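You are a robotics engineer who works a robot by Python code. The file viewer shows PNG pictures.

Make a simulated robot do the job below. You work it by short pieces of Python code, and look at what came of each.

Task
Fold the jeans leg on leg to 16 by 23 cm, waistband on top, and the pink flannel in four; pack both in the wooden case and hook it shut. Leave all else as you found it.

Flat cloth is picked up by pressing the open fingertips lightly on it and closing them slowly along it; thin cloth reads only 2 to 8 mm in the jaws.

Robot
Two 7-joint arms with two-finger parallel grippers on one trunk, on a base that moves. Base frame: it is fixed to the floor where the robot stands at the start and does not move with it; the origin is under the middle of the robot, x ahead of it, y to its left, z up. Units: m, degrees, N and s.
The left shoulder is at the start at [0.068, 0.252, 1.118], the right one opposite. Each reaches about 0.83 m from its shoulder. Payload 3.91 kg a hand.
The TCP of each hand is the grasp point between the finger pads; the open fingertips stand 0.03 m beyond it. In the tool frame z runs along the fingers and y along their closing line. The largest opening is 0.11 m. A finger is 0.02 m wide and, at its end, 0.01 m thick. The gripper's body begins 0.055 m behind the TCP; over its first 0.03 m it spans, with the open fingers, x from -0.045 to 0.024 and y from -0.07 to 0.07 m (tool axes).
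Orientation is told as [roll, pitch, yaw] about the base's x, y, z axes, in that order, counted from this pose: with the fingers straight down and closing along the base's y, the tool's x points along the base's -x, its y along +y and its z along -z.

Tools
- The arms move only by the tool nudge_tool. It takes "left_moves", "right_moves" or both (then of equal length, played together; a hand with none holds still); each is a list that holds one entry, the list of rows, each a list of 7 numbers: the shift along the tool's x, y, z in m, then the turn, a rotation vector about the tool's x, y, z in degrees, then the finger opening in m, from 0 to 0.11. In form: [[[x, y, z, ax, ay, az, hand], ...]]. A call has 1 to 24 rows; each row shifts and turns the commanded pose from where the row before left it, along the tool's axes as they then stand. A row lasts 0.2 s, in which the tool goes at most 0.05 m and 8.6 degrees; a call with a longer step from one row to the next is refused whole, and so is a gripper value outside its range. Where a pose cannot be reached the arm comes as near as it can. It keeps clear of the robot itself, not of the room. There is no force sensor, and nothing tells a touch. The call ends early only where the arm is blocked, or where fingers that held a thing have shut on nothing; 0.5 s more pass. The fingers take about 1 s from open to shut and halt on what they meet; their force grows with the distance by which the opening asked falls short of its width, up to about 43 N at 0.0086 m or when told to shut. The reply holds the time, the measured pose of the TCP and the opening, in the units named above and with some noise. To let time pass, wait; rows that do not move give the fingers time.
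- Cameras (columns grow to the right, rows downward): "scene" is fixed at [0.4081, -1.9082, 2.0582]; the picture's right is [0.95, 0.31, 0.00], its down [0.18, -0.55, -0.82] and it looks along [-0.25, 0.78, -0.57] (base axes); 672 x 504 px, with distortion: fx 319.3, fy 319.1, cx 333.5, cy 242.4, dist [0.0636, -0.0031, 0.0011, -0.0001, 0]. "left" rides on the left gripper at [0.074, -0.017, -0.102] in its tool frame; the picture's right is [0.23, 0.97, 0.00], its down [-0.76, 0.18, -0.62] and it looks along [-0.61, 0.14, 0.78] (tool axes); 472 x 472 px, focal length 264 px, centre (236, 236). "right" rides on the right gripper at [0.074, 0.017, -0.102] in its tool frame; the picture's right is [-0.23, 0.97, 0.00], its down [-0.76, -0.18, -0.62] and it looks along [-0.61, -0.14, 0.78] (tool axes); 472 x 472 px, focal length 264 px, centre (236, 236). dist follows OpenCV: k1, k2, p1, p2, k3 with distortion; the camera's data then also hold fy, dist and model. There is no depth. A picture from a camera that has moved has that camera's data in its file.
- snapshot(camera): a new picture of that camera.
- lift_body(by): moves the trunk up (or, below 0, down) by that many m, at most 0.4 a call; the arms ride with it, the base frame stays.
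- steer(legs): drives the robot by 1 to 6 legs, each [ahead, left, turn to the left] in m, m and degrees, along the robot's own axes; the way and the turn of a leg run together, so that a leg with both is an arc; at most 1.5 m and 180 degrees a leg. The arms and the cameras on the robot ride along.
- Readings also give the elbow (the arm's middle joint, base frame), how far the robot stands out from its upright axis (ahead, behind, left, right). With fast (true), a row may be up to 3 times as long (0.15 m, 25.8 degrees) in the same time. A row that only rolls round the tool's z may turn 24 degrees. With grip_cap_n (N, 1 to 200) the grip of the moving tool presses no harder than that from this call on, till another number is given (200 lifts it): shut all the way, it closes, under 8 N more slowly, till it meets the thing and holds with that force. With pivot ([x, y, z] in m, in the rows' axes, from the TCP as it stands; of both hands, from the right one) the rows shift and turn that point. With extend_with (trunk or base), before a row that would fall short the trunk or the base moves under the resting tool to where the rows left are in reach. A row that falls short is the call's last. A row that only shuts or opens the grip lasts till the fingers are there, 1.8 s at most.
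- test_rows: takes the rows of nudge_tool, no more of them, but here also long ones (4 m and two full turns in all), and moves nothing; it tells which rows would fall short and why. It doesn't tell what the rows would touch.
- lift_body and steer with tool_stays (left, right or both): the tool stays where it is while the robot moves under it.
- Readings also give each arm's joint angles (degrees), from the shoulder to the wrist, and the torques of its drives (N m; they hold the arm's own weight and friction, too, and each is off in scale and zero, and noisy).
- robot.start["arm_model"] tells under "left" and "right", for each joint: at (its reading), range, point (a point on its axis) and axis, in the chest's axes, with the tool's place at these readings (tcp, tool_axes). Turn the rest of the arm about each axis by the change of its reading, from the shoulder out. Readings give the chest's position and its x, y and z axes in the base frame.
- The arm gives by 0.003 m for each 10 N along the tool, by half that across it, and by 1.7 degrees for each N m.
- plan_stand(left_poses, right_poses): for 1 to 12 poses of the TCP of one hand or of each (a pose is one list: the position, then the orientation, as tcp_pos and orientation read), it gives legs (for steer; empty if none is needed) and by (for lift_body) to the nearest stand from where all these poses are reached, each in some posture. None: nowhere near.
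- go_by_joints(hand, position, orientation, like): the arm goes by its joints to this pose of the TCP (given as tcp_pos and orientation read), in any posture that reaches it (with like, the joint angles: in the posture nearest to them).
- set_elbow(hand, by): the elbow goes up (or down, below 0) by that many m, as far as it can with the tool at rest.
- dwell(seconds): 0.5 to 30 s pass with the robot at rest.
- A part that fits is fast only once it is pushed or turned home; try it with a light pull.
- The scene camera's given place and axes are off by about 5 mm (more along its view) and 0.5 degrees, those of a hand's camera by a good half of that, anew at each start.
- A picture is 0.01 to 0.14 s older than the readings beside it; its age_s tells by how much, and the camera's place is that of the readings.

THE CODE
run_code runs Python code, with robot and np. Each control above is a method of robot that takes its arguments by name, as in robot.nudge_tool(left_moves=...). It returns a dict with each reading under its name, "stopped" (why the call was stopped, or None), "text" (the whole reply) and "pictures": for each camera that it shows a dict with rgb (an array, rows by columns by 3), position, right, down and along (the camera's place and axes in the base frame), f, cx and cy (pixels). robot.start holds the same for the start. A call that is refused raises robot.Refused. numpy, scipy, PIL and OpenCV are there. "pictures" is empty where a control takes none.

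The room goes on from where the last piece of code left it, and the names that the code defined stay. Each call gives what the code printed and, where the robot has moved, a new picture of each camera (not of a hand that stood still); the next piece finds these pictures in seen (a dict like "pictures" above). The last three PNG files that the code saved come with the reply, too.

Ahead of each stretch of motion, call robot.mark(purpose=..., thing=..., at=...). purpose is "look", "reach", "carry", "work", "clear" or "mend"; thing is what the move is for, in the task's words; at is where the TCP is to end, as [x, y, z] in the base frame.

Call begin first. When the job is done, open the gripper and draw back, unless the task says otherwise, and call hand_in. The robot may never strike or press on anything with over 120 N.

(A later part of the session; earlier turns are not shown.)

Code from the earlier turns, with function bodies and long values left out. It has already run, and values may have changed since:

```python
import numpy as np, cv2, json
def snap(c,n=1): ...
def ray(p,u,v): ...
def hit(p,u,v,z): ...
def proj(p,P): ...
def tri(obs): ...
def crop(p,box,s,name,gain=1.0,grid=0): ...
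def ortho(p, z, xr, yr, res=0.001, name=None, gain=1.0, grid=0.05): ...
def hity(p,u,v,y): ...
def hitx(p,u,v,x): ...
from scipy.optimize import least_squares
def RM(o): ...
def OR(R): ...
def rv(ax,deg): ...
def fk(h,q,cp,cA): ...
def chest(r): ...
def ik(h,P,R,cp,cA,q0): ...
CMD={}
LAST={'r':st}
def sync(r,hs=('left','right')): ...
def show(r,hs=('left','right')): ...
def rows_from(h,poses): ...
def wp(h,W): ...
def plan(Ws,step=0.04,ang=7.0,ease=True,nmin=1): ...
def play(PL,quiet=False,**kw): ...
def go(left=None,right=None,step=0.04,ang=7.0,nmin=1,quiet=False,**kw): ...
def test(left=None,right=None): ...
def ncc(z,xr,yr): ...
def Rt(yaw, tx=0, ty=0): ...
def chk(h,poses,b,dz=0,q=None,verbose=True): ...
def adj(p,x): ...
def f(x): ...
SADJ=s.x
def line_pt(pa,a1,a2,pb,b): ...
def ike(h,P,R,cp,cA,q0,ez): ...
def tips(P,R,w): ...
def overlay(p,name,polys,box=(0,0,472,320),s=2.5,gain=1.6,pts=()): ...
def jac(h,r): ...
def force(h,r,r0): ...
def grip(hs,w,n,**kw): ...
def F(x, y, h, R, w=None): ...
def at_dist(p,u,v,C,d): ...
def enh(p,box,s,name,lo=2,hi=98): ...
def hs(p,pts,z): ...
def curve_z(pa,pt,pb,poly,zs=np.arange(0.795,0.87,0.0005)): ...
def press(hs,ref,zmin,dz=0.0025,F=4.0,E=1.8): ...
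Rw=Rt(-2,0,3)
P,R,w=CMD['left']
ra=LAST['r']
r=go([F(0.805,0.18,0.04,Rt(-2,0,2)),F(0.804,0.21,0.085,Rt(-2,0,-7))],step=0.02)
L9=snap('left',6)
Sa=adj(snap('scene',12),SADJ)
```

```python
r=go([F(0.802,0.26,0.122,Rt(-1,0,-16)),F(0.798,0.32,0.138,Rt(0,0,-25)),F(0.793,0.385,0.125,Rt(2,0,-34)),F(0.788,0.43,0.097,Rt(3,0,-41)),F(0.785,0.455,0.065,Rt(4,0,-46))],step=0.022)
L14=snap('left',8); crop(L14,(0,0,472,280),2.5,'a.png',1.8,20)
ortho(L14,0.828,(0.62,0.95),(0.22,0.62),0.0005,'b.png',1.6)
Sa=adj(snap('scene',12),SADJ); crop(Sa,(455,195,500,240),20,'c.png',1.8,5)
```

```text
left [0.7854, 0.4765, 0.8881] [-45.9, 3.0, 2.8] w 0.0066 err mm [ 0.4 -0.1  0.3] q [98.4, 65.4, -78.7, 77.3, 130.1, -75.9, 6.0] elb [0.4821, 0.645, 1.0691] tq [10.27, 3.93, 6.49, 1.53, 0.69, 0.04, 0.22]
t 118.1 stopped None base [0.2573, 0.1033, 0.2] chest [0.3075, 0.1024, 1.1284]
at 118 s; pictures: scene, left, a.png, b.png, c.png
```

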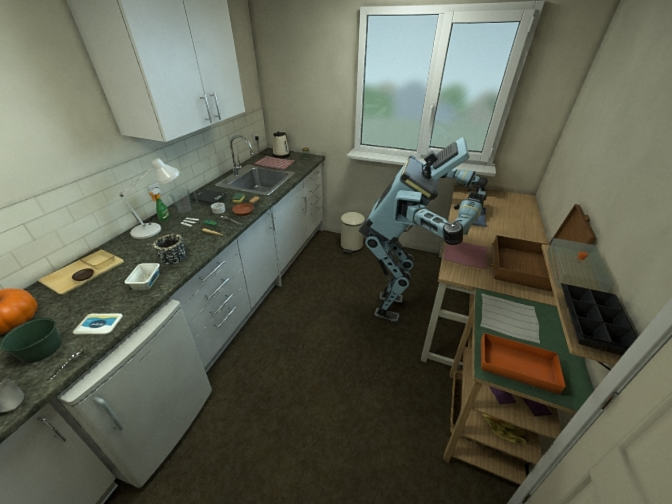

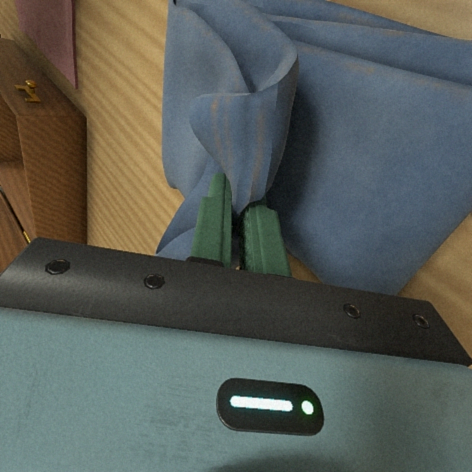

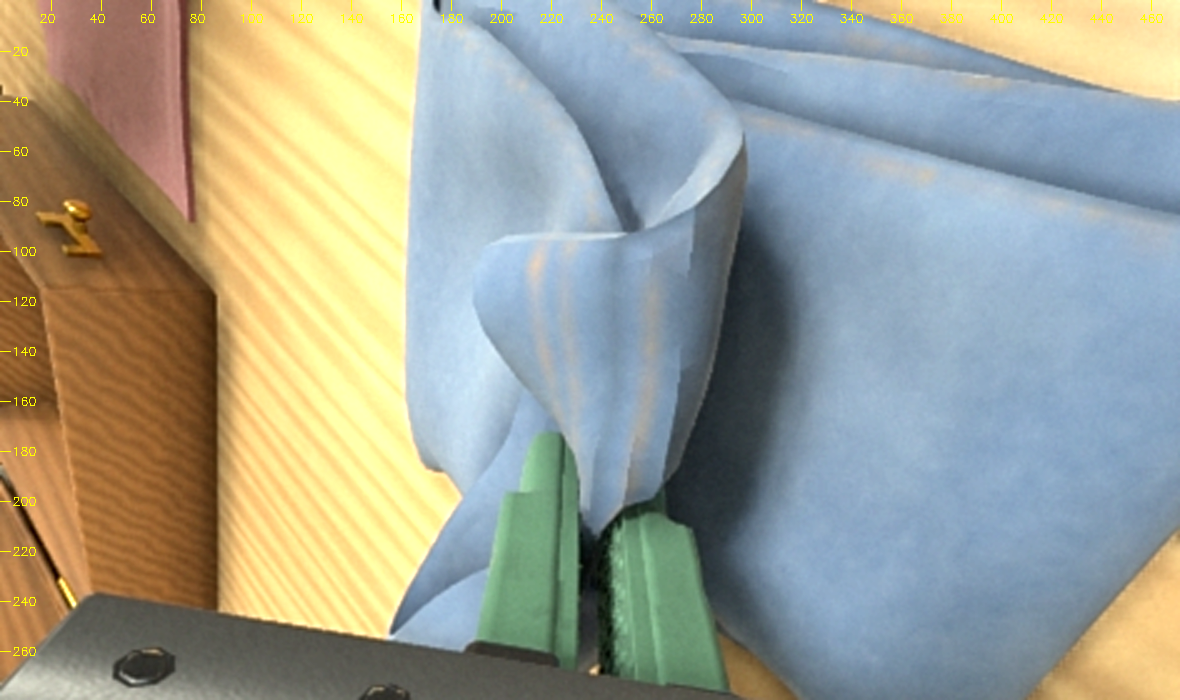

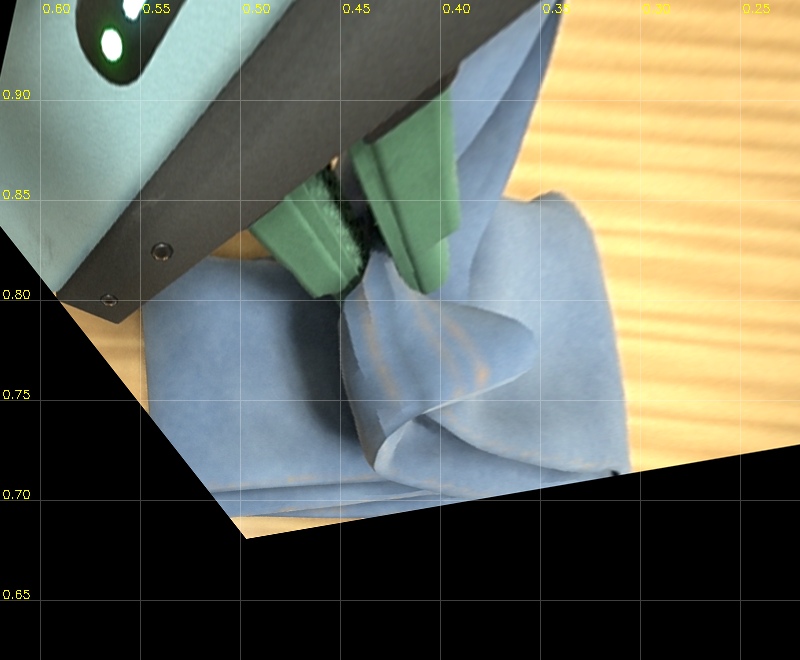

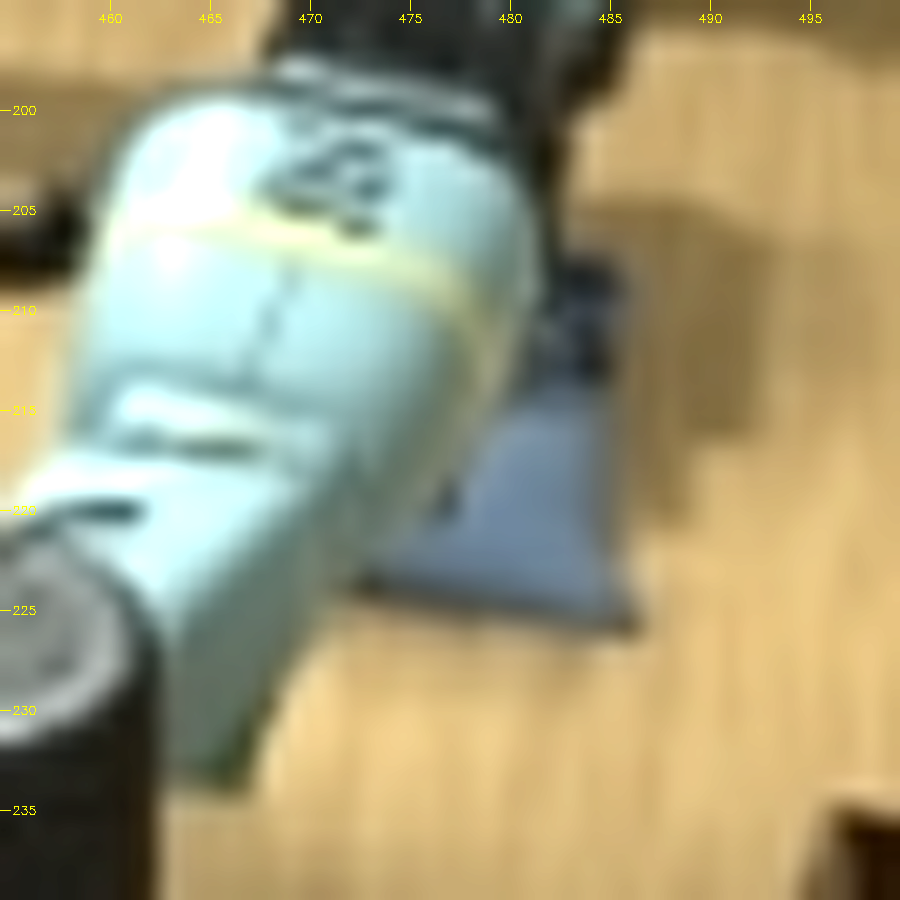

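```python
r=go([F(0.789,0.475,0.056,Rt(3,0,-48)),F(0.791,0.487,0.046,Rt(2,0,-48))],step=0.01)
L14=snap('left',8); crop(L14,(0,0,472,280),2.5,'a.png',1.8,20)
ortho(L14,0.826,(0.62,0.95),(0.22,0.62),0.0005,'b.png',1.6)
Sa=adj(snap('scene',12),SADJ); crop(Sa,(455,195,500,240),20,'c.png',1.8,5)
```

```text
left [0.7909, 0.509, 0.8681] [-48.0, 1.6, 1.5] w 0.0066 err mm [-0.1 -0.3  0. ] q [95.4, 63.4, -77.3, 67.6, 132.6, -80.0, -3.7] elb [0.4892, 0.639, 1.0572] tq [11.05, 3.68, 6.16, 2.04, 0.71, 0.02, 0.31]
t 119.4 stopped None base [0.2572, 0.1033, 0.2] chest [0.3075, 0.1025, 1.1284]
at 120 s; pictures: scene, left, a.png, b.png, c.png
```

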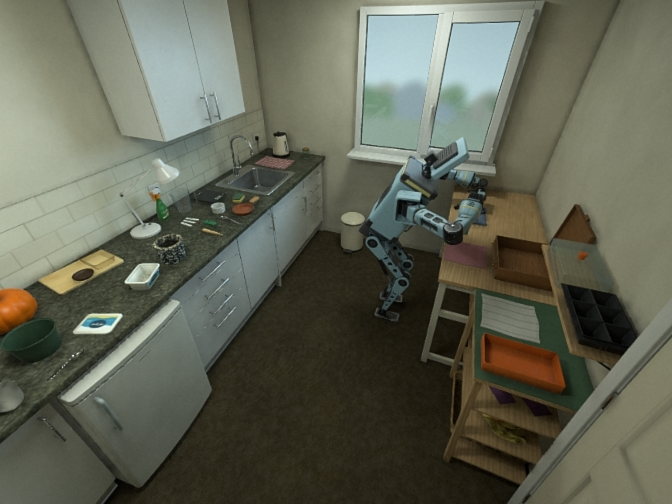

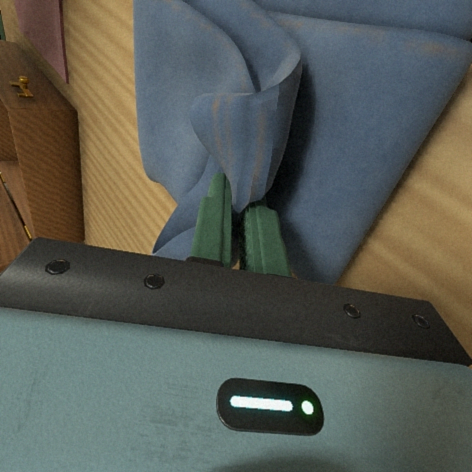

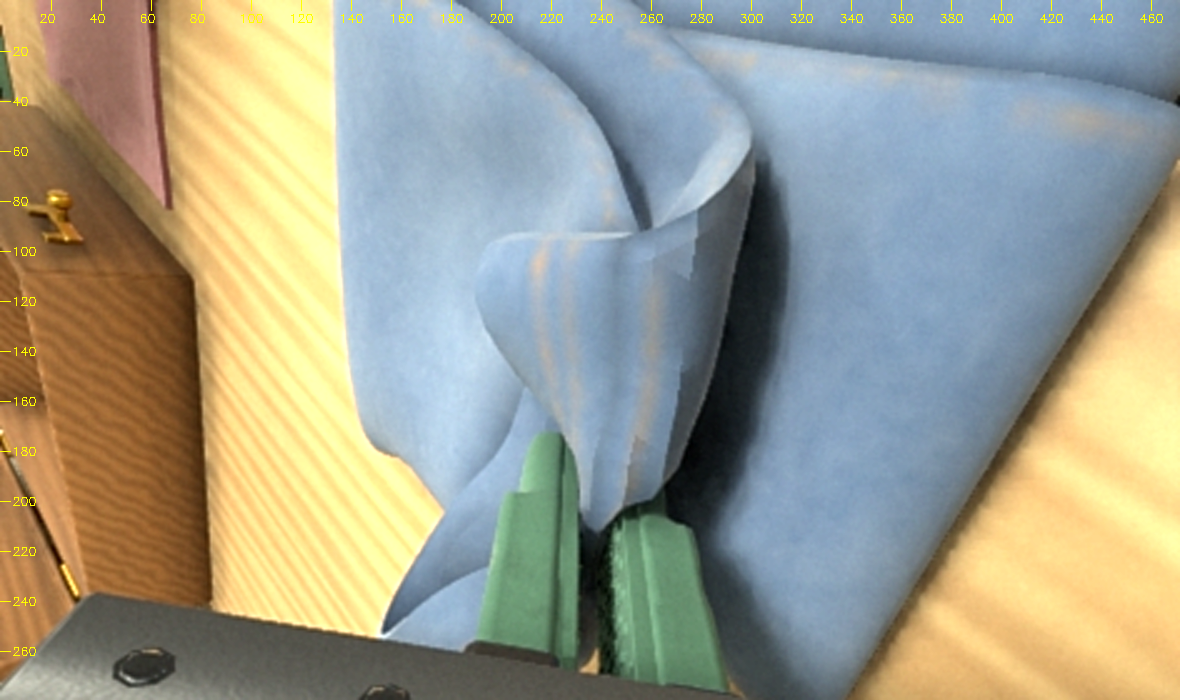

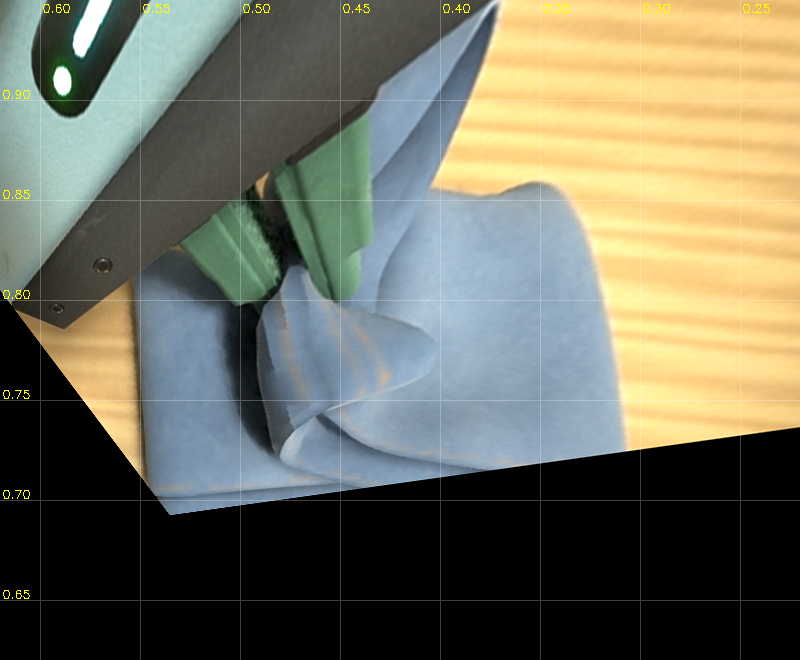

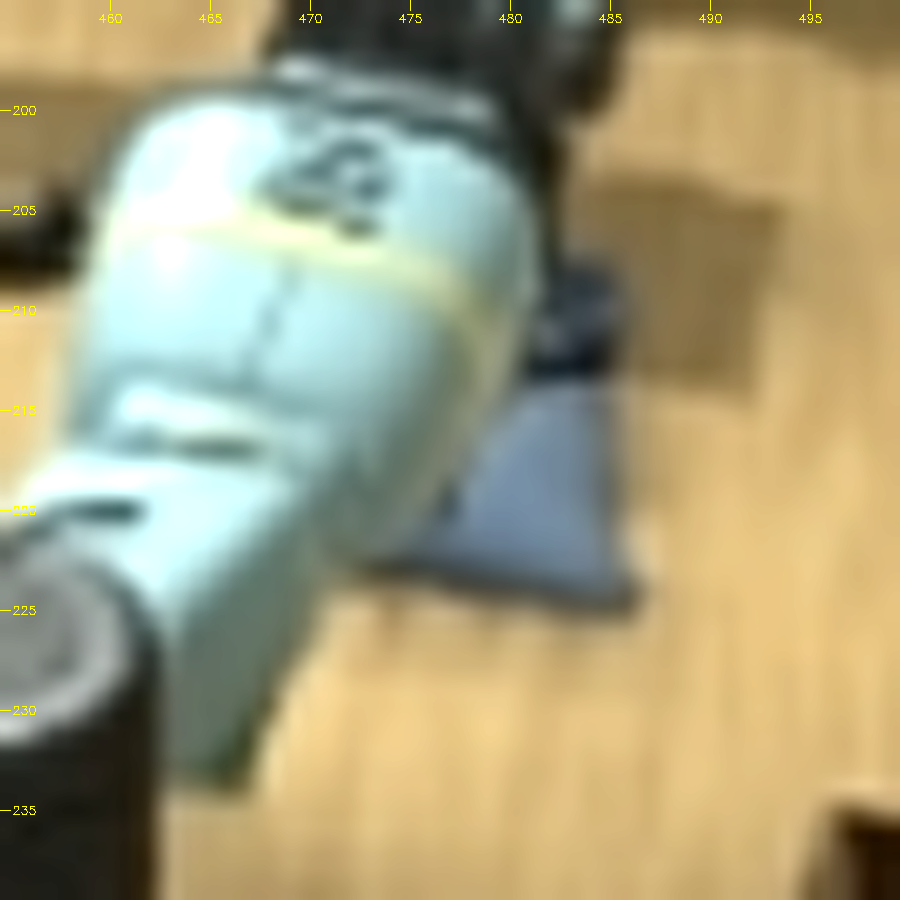

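```python
# fit a cylinder lying on the table (axis ~ x) tangent to both cameras' silhouettes
def fold_fit(obs):
    def f(x):
        yc,r=x; res=[]
        for p,u,v in obs:
            d=ray(p,u,v)[1:]; o=p['position'][1:]; c=np.array([yc,0.804+r]); n=np.array([-d[1],d[0]])/np.linalg.norm(d)
            res.append(abs(n@(c-o))-r)
        return res
    s=least_squares(f,[0.35,0.018]); return 'extreme %.3f r %.3f'%(s.x[0]-s.x[1],s.x[1])
g=Sa['rgb'][:,:,0].astype(float)
print(g[218:229,478].round(0),g[218:229,483].round(0))
for vv in (223.6,224.1,224.6): print(vv,fold_fit([(L14,135,90),(Sa,479,vv)]))
print('check on flannel edge',hit(Sa,486.5,246.3,0.804))
```

```text
[ 66.  69.  64.  60.  51.  39.  47.  90. 107. 114. 119.] [ 62.  62.  65.  65.  63.  58.  46.  57.  89. 103. 112.]
223.6 extreme 0.342 r 0.021
224.1 extreme 0.336 r 0.020
224.6 extreme 0.330 r 0.018
check on flannel edge [0.84505641 0.06822852 0.804     ]
at 120 s; pictures: none, as the robot has not moved
```

```python
robot.mark(purpose='clear',thing='waistband of the jeans',at=[0.785,0.52,0.95])
play(plan({'left':[F(0.791,0.492,0.056,Rt(2,0,-47),0.04)]},nmin=3),quiet=True)
r=go([F(0.791,0.53,0.085,Rt(2,0,-38),0.06),F(0.785,0.52,0.125,Rt(0,0,-15),0.06)],step=0.02)
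L15=snap('left',8); crop(L15,(0,0,472,280),2.5,'a.png',1.8,20)
ortho(L15,0.828,(0.62,0.95),(0.25,0.65),0.0005,'b.png',1.6)
```

```text
left [0.7851, 0.5277, 0.9556] [-14.7, 0.2, 0.1] w 0.0597 err mm [ 0.1 -0.1 -0.4] q [115.4, 66.2, -82.4, 85.3, 102.4, -90.1, 19.6] elb [0.4859, 0.6471, 1.115] tq [10.18, 0.81, 6.82, 1.36, 0.31, 0.34, 0.25]
t 122.8 stopped None base [0.2572, 0.1033, 0.2] chest [0.3075, 0.1024, 1.1282]
at 123 s; pictures: scene, left, a.png, b.png
```

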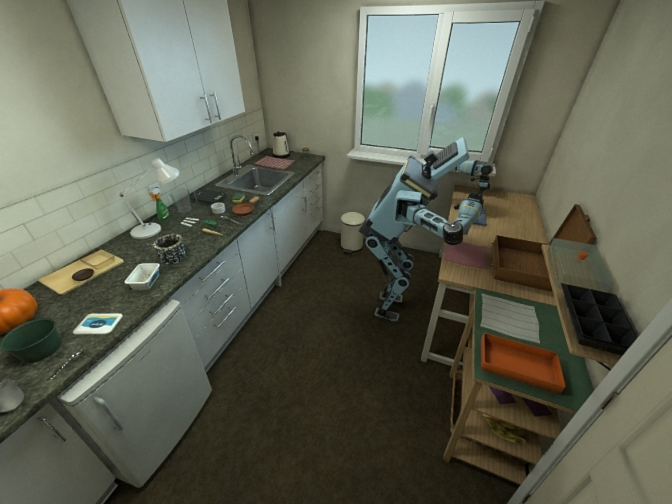

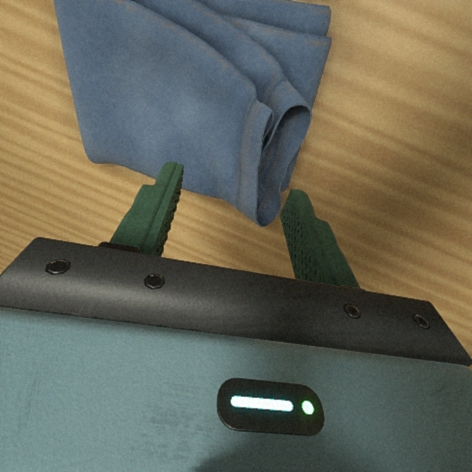

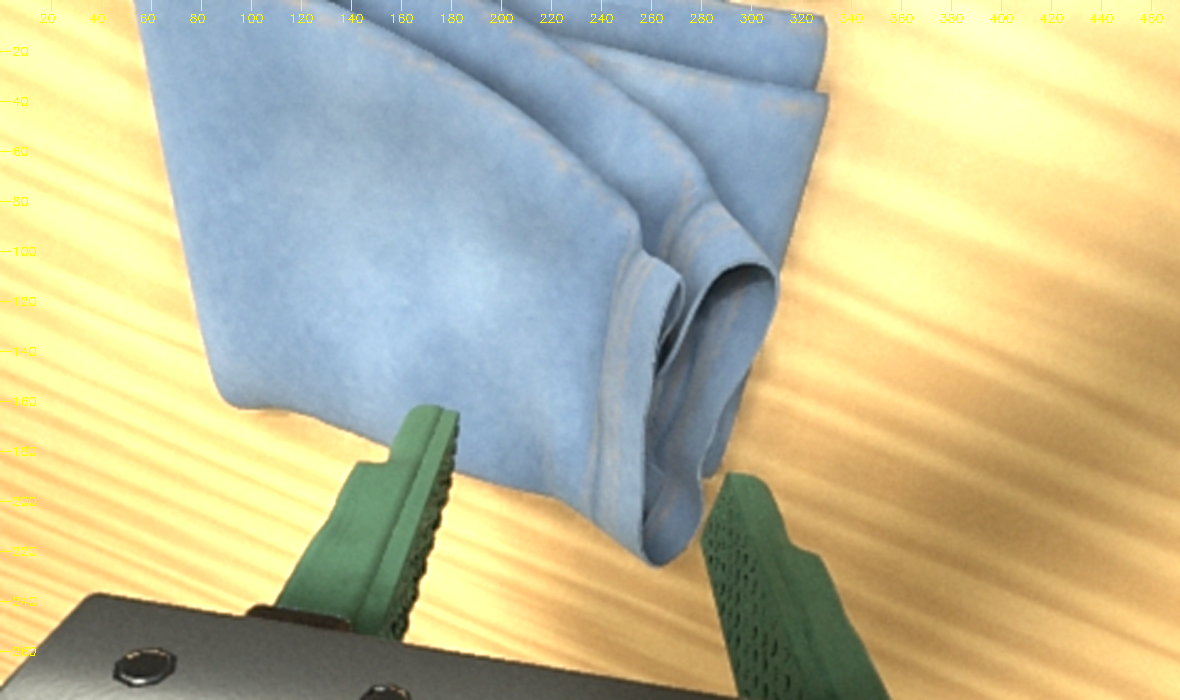

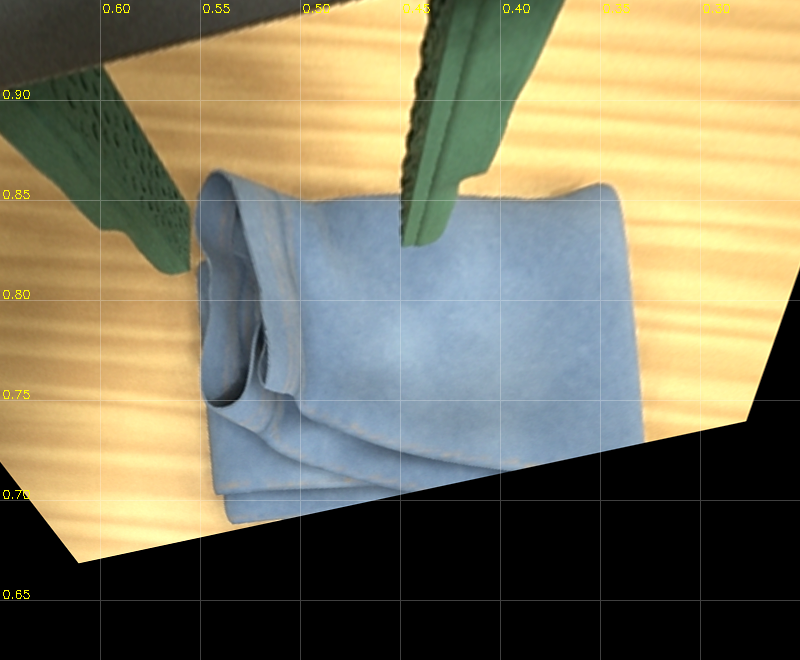

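```python
R15=snap('right',8)
ortho(R15,0.806,(0.53,0.92),(-0.28,0.16),0.0005,'a.png',1.5)
print(hs(R15,[(143,40),(202,238),(371,220),(412,0),(250,7)],0.806))
for b in [(0.257,0.103),(0.24,-0.02)]:
    print(b)
    chk('left',[((0.68,0.2,0.97),Rt(-45)),((0.615,0.055,0.835),Rt(-93)),((0.72,0.05,0.94),Rt(-93,-5)),((0.815,0.045,0.845),Rt(-93))],b)
    chk('right',[((0.64,-0.12,0.97),Rt(45)),((0.605,-0.14,0.835),Rt(87)),((0.71,-0.145,0.94),Rt(87,-5)),((0.805,-0.15,0.845),Rt(87))],b)
```

```text
[(0.584, -0.164), (0.831, -0.183), (0.854, 0.068), (0.611, 0.083), (0.583, -0.059)]
(0.257, 0.103)
left [0.68 0.2  0.97] e0.0 [122.  31. -86. 117.  95. -94.  40.] [0.63 0.5  1.14]
left [0.62 0.06 0.84] e0.0 [111.   6. -99. 108.  79. -83.  11.] [0.66 0.36 1.07]
left [0.72 0.05 0.94] e0.0 [118.   4. -88.  86.  94. -93. -11.] [0.66 0.35 1.12]
left [0.82 0.04 0.84] e0.0 [111.  -3. -94.  60.  86. -83. -29.] [0.65 0.31 1.08]
right [ 0.64 -0.12  0.97] e0.0 [113.  56. -76. 132.  95. -99.  31.] [ 0.54 -0.41  1.11]
right [ 0.6  -0.14  0.84] e0.0 [100.  62. -90. 137.  72. -85. -12.] [ 0.5  -0.43  1.06]
right [ 0.71 -0.14  0.94] e0.0 [112.  53. -81. 114.  93. -98. -26.] [ 0.55 -0.4   1.1 ]
right [ 0.8  -0.15  0.84] e0.0 [106.  44. -86.  93.  81. -85. -38.] [ 0.58 -0.36  1.06]
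(0.24, -0.02)
left [0.68 0.2  0.97] e0.0 [120.  51. -85. 120.  94. -95.  24.] [0.54 0.47 1.13]
left [0.62 0.06 0.84] e0.0 [108.  28. -97. 122.  76. -85.   2.] [0.61 0.36 1.06]
left [0.72 0.05 0.94] e0.0 [117.  24. -86.  98.  94. -95. -18.] [0.63 0.34 1.11]
left [0.82 0.04 0.84] e0.0 [110.  16. -92.  75.  84. -84. -33.] [0.64 0.29 1.07]
right [ 0.64 -0.12  0.97] e0.0 [115.  32. -79. 122.  93. -99.  45.] [ 0.61 -0.42  1.11]
right [ 0.6  -0.14  0.84] e0.0 [105.  37. -94. 128.  74. -87.   5.] [ 0.59 -0.45  1.05]
right [ 0.71 -0.14  0.94] e0.0 [115.  33. -84. 106.  93. -97. -14.] [ 0.61 -0.43  1.1 ]
right [ 0.8  -0.15  0.84] e0.0 [108.  26. -89.  84.  82. -85. -29.] [ 0.62 -0.39  1.07]
at 123 s; pictures: a.png
```

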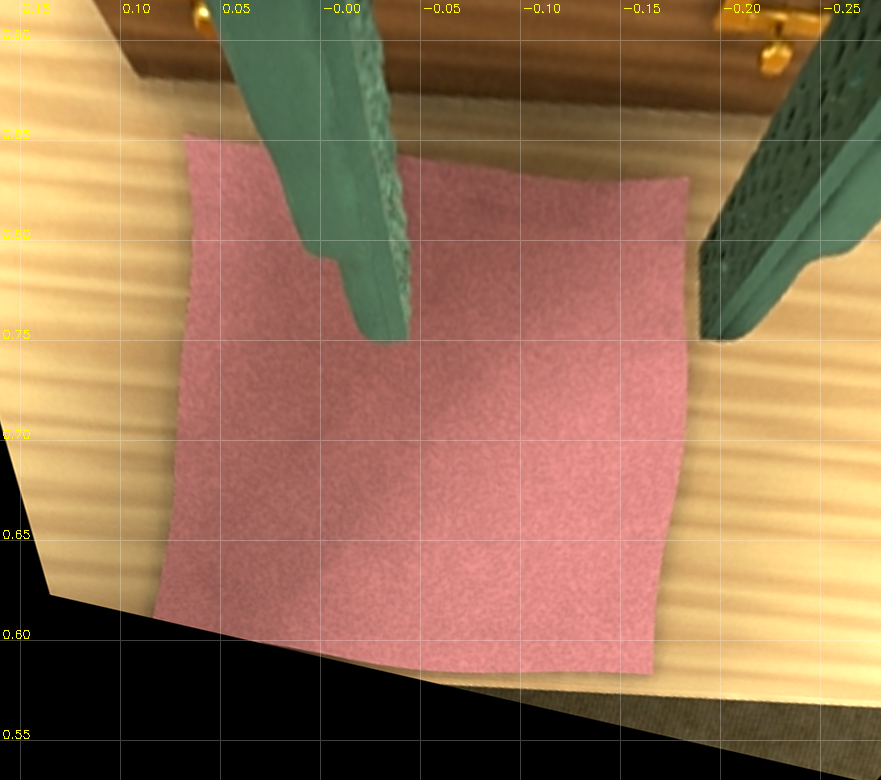

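```python
robot.mark(purpose='reach',thing='near corners of the pink flannel',at=[0.612,0.057,0.885])
WL=[([0.70,0.26,0.96],Rt(-50),0.04),([0.614,0.057,0.88],Rt(-94,2),0.032)]
WR=[([0.63,-0.125,0.96],Rt(46),0.04),([0.597,-0.138,0.88],Rt(86,2),0.032)]
test(WL,WR)
r=go(WL,WR,step=0.045)
L16=snap('left',6); R16=snap('right',6)
for h,p,n in(('left',L16,'a.png'),('right',R16,'b.png')):
    P,R,w=CMD[h]; overlay(p,n,tips(np.r_[P[:2],0.836],R,w),box=(100,40,380,280),s=4,gain=1.6)
```

```text
every row is in reach
left [0.6146, 0.0568, 0.8798] [1.9, 0.3, -94.0] w 0.0327 err mm [ 0.6 -0.2 -0.2] q [112.5, 6.2, -93.7, 110.5, 81.3, -88.6, 10.7] elb [0.657, 0.3609, 1.0839] tq [10.82, -0.38, 6.59, 2.5, -0.05, 0.27, 0.29]
right [0.5966, -0.1383, 0.8798] [-2.1, -0.1, 86.0] w 0.0312 err mm [-0.4 -0.3 -0.2] q [100.6, 63.0, -82.4, 141.3, 76.6, -90.7, -8.3] elb [0.4959, -0.4321, 1.0701] tq [10.17, 1.76, 5.99, -0.42, -0.27, -0.24, 0.12]
t 126.4 stopped None base [0.2573, 0.1034, 0.2] chest [0.3073, 0.1027, 1.1295]
at 126 s; pictures: scene, right, left, a.png, b.png
```

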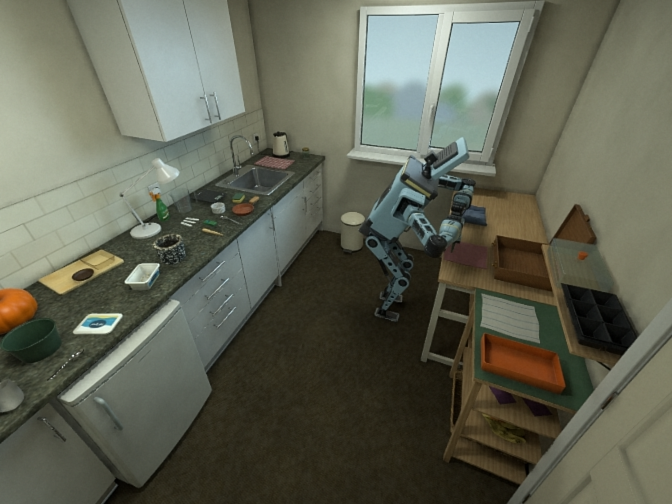

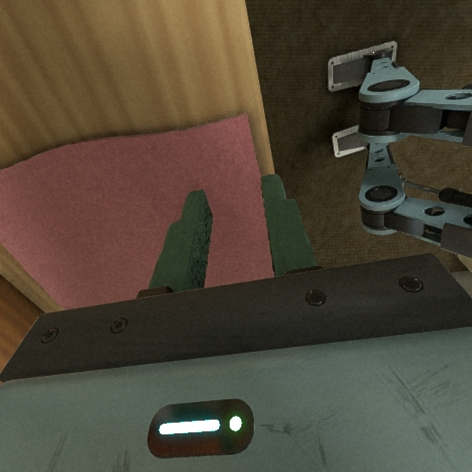

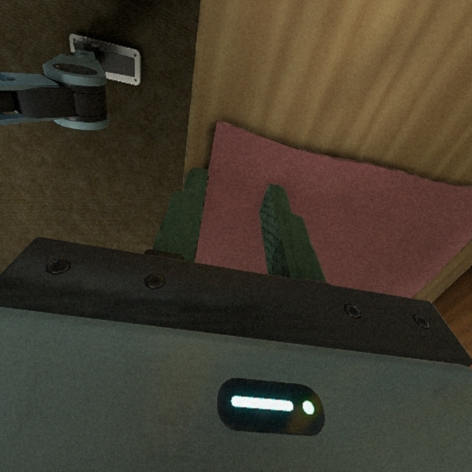

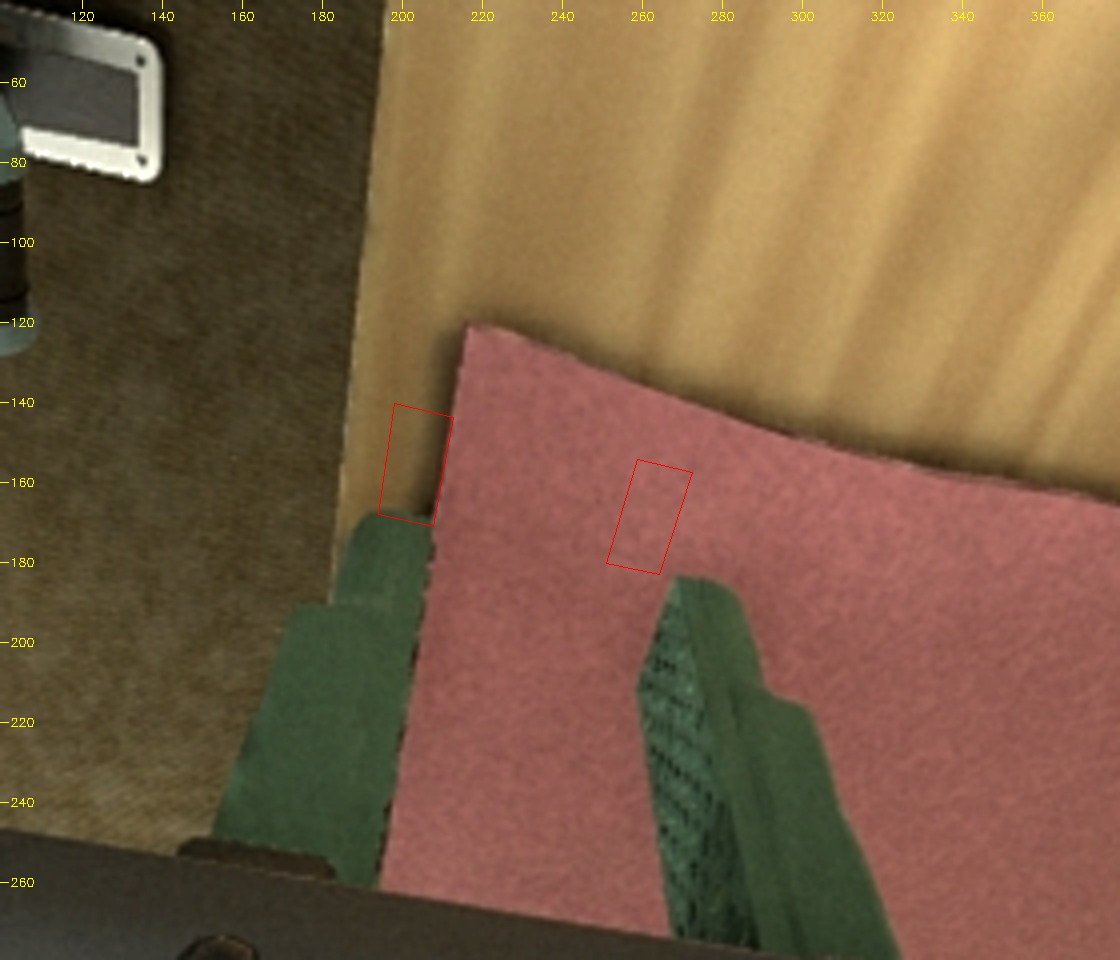

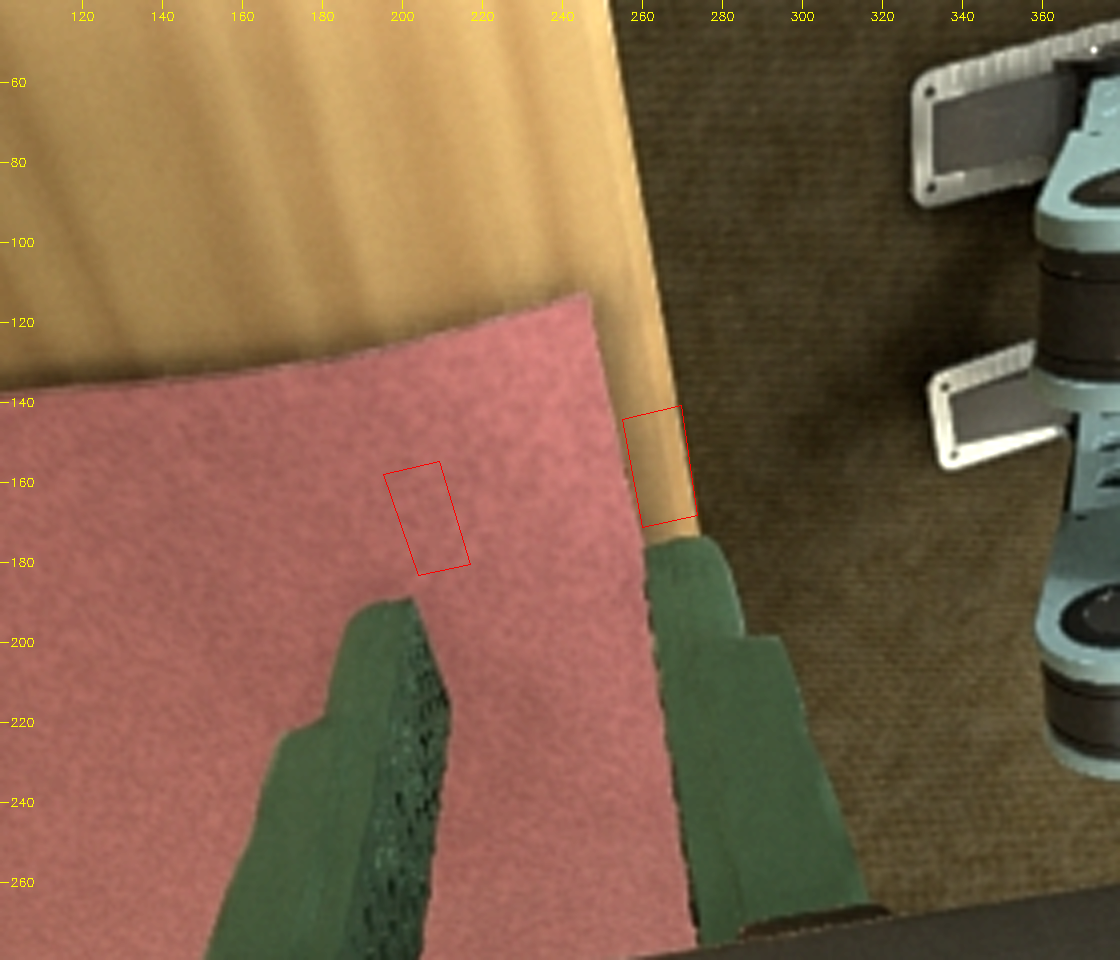

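```python
r=go([([0.618,0.057,0.845],Rt(-94,3))],[([0.602,-0.138,0.843],Rt(86,3))],step=0.018,quiet=True); ra=r
r=go([([0.618,0.057,0.834],)],[([0.602,-0.138,0.8315],)],step=0.005)
for h in('left','right'): print(h,force(h,r,ra).round(1))
crop(snap('left',4),(130,110,340,260),5,'a.png',1.6); crop(snap('right',4),(130,110,340,260),5,'b.png',1.6)
```

```text
left [0.6175, 0.0569, 0.8354] [2.9, 0.4, -94.0] w 0.03 err mm [-0.5 -0.1  1.4] q [109.3, 5.9, -98.6, 108.7, 75.7, -84.9, 10.4] elb [0.6541, 0.359, 1.063] tq [10.36, -1.04, 5.69, 2.56, 0.04, 0.17, 0.26]
right [0.6019, -0.1385, 0.833] [-2.9, -0.2, 86.0] w 0.0312 err mm [-0.1 -0.5  1.5] q [94.8, 62.2, -86.0, 138.3, 67.4, -86.3, -9.6] elb [0.4919, -0.4301, 1.049] tq [10.2, 1.69, 5.71, -0.8, -0.36, -0.19, 0.08]
t 128.8 stopped None base [0.2572, 0.1033, 0.2] chest [0.307, 0.1026, 1.1292]
left [-0.2  0.5  2.9]
right [-2.  -1.5  3.5]
at 129 s; pictures: scene, right, left, a.png, b.png
```

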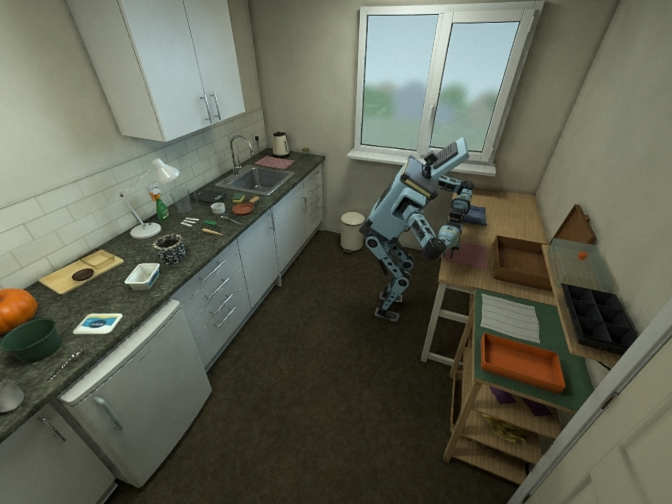

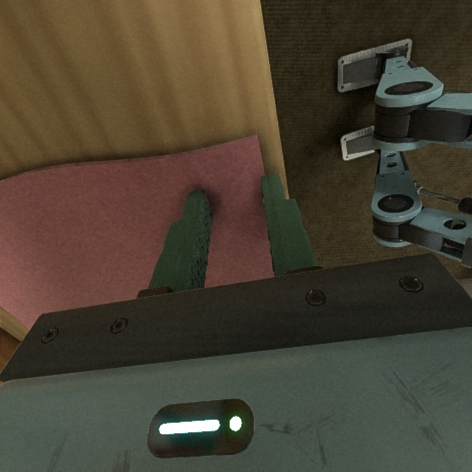

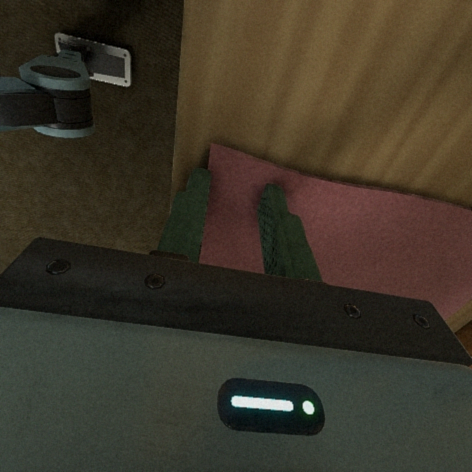

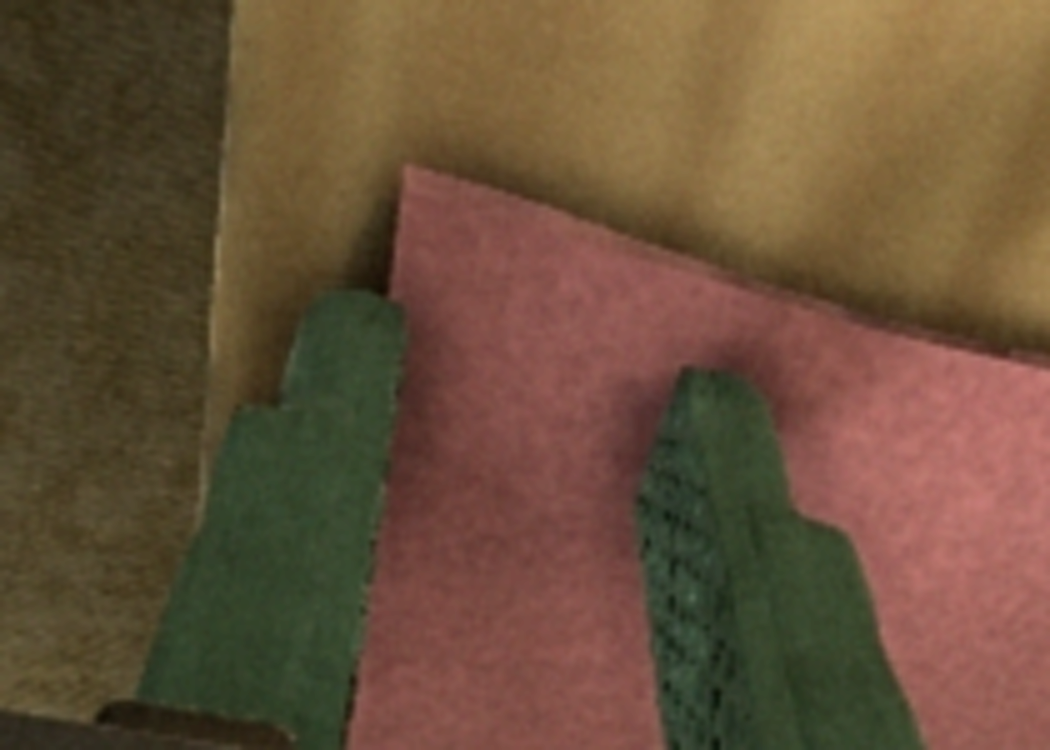

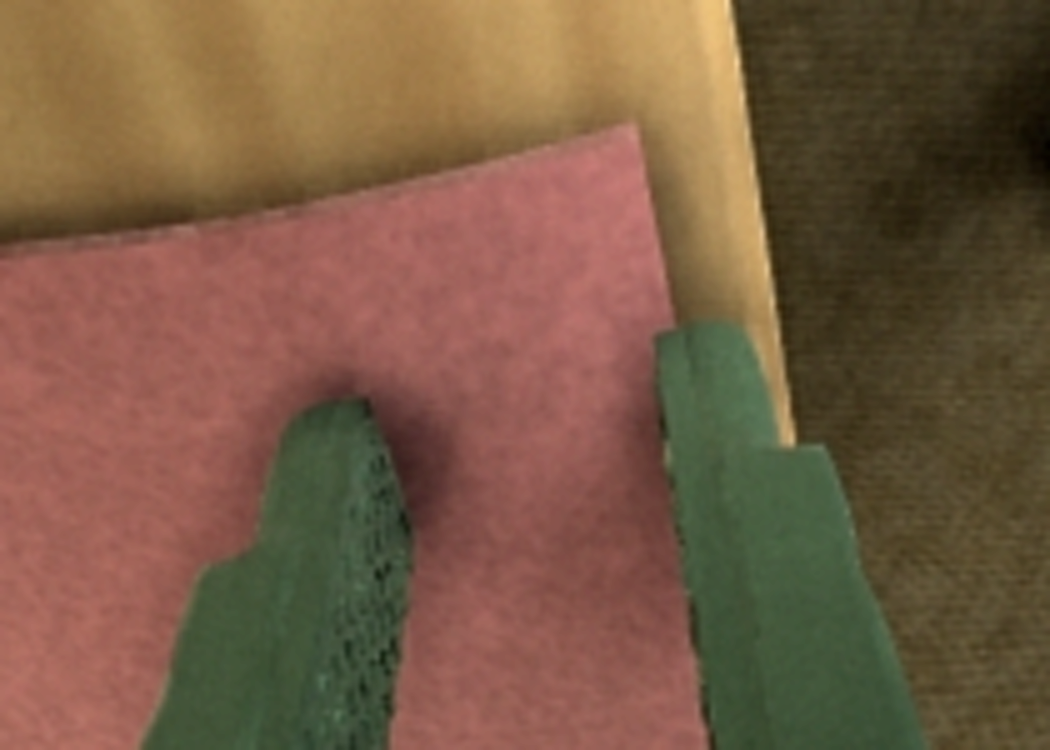

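```python
robot.mark(purpose='work',thing='pinch the near corners of the pink flannel',at=[0.63,0.056,0.834])
r=go([([0.6185,0.057,0.8315],Rt(-94,1))],[([0.6025,-0.138,0.829],Rt(86,1))],quiet=True)
r=go([([0.630,0.056,0.8315],Rt(-94,1),0.006)],[([0.614,-0.139,0.829],Rt(86,1),0.006)],nmin=7,quiet=True)
r=grip(('left','right'),0.0,1)
crop(snap('left',4),(130,110,340,260),5,'a.png',1.6); crop(snap('right',4),(130,110,340,260),5,'b.png',1.6)
```

```text
STOPPED t: 132.5
left_tcp_pos: [0.6299, 0.0548, 0.836]
left_orientation: [0.9, -0.1, -94.2]
left_grip_width: 0.0063
left_joint angles: [108.9, 6.2, -97.5, 105.5, 77.8, -84.4, 6.4]
left_joint torques: [10.56, -1.1, 5.55, 1.91, -0.09, -0.18, 0.28]
left_elbow: [0.6539, 0.361, 1.062]
right_tcp_pos: [0.6143, -0.1388, 0.8338]
right_orientation: [-1.3, -0.3, 86.2]
right_grip_width: 0.0042
right_joint angles: [96.1, 61.1, -86.0, 135.0, 70.4, -86.1, -12.0]
right_joint torques: [10.22, 3.07, 5.99, -0.48, -0.26, -0.55, 0.0]
right_elbow: [0.499, -0.4259, 1.051]
left joints allow a turn about the tool's z of: [180.0, -180.0]
right joints allow a turn about the tool's z of: [190.0, -160.0]
trunk travel left (down, up): [-0.384, 0.13]
robot x, y, heading: [0.2573, 0.1033, 0.2]
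stands out: [0.46, 0.3, 0.32, 0.59]
chest position: [0.3068, 0.1028, 1.1292]
chest axes: [[0.8809, 0.0002, -0.4732], [-0.0003, 1.0, -0.0002], [0.4732, 0.0003, 0.8809]]
stopped in row 7 (right hand): the held thing left the tool; the commanded pose is now the measured one
left [0.6299, 0.0548, 0.836] [0.9, -0.1, -94.2] w 0.0063 err mm [-0.1 -1.2  4.5] q [108.9, 6.2, -97.5, 105.5, 77.8, -84.4, 6.4] elb [0.6539, 0.361, 1.062] tq [10.56, -1.1, 5.55, 1.91, -0.09, -0.18, 0.28]
right [0.6143, -0.1388, 0.8338] [-1.3, -0.3, 86.2] w 0.0042 err mm [0.3 0.2 4.8] q [96.1, 61.1, -86.0, 135.0, 70.4, -86.1, -12.0] elb [0.499, -0.4259, 1.051] tq [10.22, 3.07, 5.99, -0.48, -0.26, -0.55, 0.0]
t 132.5 stopped stopped in row 7 (right hand): the held thing left the tool; the commanded pose is now the measured one base [0.2573, 0.1033, 0.2] chest [0.3068, 0.1028, 1.1292]
left [0.6297, 0.0546, 0.8358] [1.0, -0.2, -94.2] w 0.0039 err mm [-0.2 -0.2 -0.2] q [108.9, 6.2, -97.5, 105.6, 77.7, -84.4, 6.5] elb [0.6539, 0.361, 1.062] tq [10.69, -0.47, 5.51, 2.56, 0.06, -0.04, 0.25]
right [0.6145, -0.1385, 0.8336] [-1.2, -0.2, 86.2] w 0.0042 err mm [ 0.2  0.3 -0.2] q [96.1, 60.9, -86.0, 135.0, 70.4, -86.2, -12.0] elb [0.5002, -0.4259, 1.051] tq [10.6, 1.81, 5.81, -0.29, -0.29, -0.38, 0.06]
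t 133.4 stopped None base [0.2572, 0.1033, 0.2] chest [0.3068, 0.1027, 1.1293]
at 133 s; pictures: scene, right, left, a.png, b.png
```

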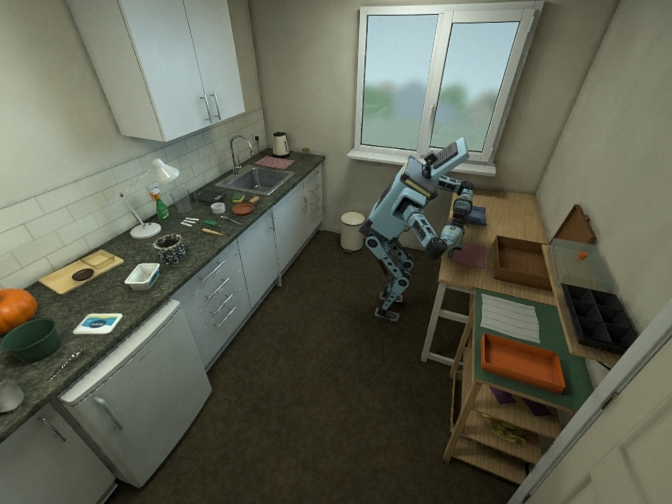

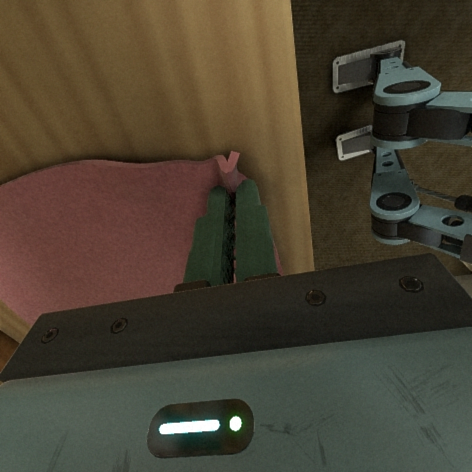

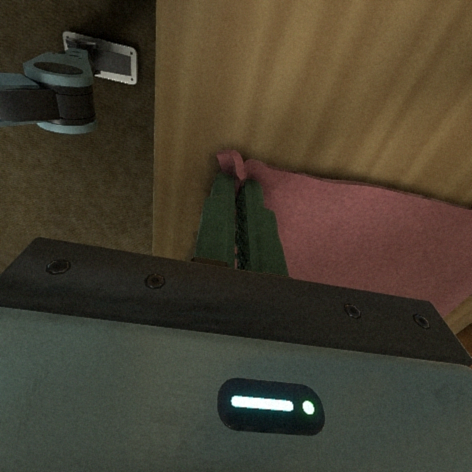

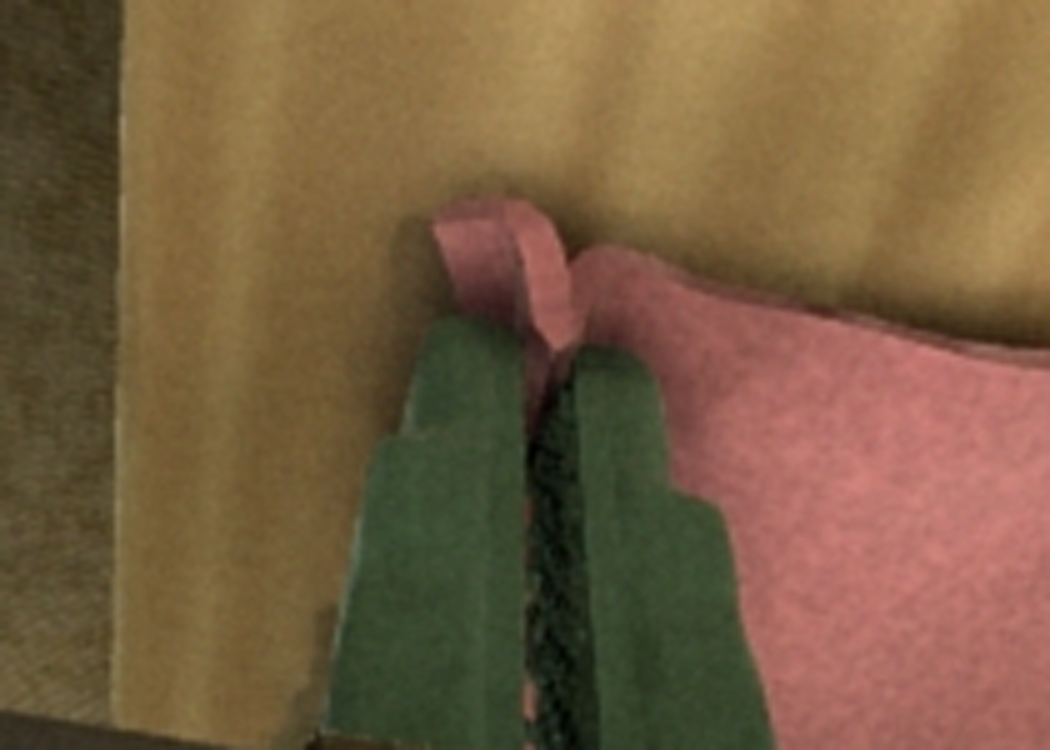

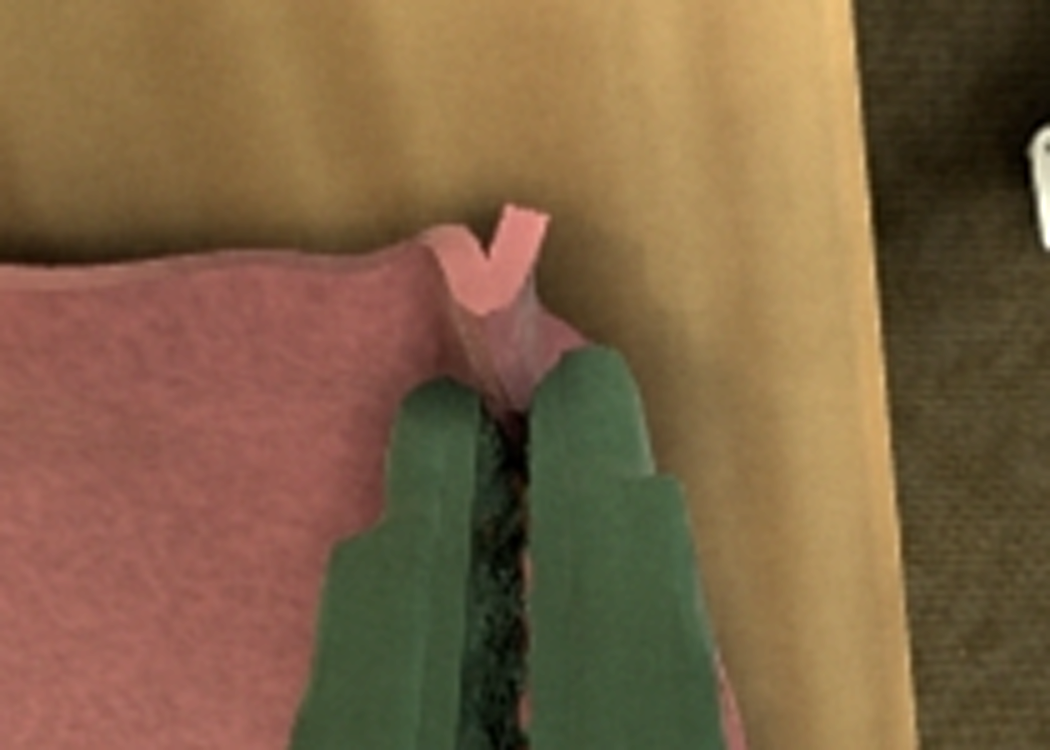

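```python
robot.mark(purpose='work',thing='fold the pink flannel in half',at=[0.82,0.04,0.847])
def arc(p0,p1,H,h1,R0,R1=None,n=6,h0=0.004):
    out=[]
    for i in range(1,n+1):
        a=np.pi*i/n; s=(1-np.cos(a))/2; xy=np.array(p0)+(np.array(p1)-p0)*s
        out.append(F(xy[0],xy[1],h0+(h1-h0)*s+H*np.sin(a),R0(i/n) if callable(R0) else R0))
    return out
WL=arc([0.63,0.055],[0.819,0.041],0.066,0.017,Rt(-94,0)); WR=arc([0.6145,-0.1385],[0.80,-0.153],0.066,0.015,Rt(86,0))
r=go(WL,WR,step=0.02)
L17=snap('left',6); R17=snap('right',6)
crop(L17,(0,40,472,280),2.5,'a.png',1.6,20); crop(R17,(0,40,472,280),2.5,'b.png',1.6,20)
```

```text
left [0.8188, 0.0406, 0.8483] [0.1, -0.1, -94.1] w 0.0039 err mm [-0.2 -0.4 -0.7] q [110.4, -4.7, -93.0, 57.1, 84.8, -83.7, -31.8] elb [0.651, 0.297, 1.0739] tq [15.12, -0.57, 5.0, 1.57, -0.1, 0.27, 0.3]
right [0.7997, -0.1524, 0.8465] [-0.2, 0.2, 86.2] w 0.0042 err mm [-0.3  0.6 -0.5] q [103.0, 44.7, -82.5, 93.7, 78.7, -87.4, -37.6] elb [0.5741, -0.3619, 1.0561] tq [16.46, -0.03, 7.47, -1.55, -0.29, -0.28, 0.01]
t 136.7 stopped None base [0.2572, 0.1033, 0.2] chest [0.3067, 0.1024, 1.1297]
at 137 s; pictures: scene, right, left, a.png, b.png
```

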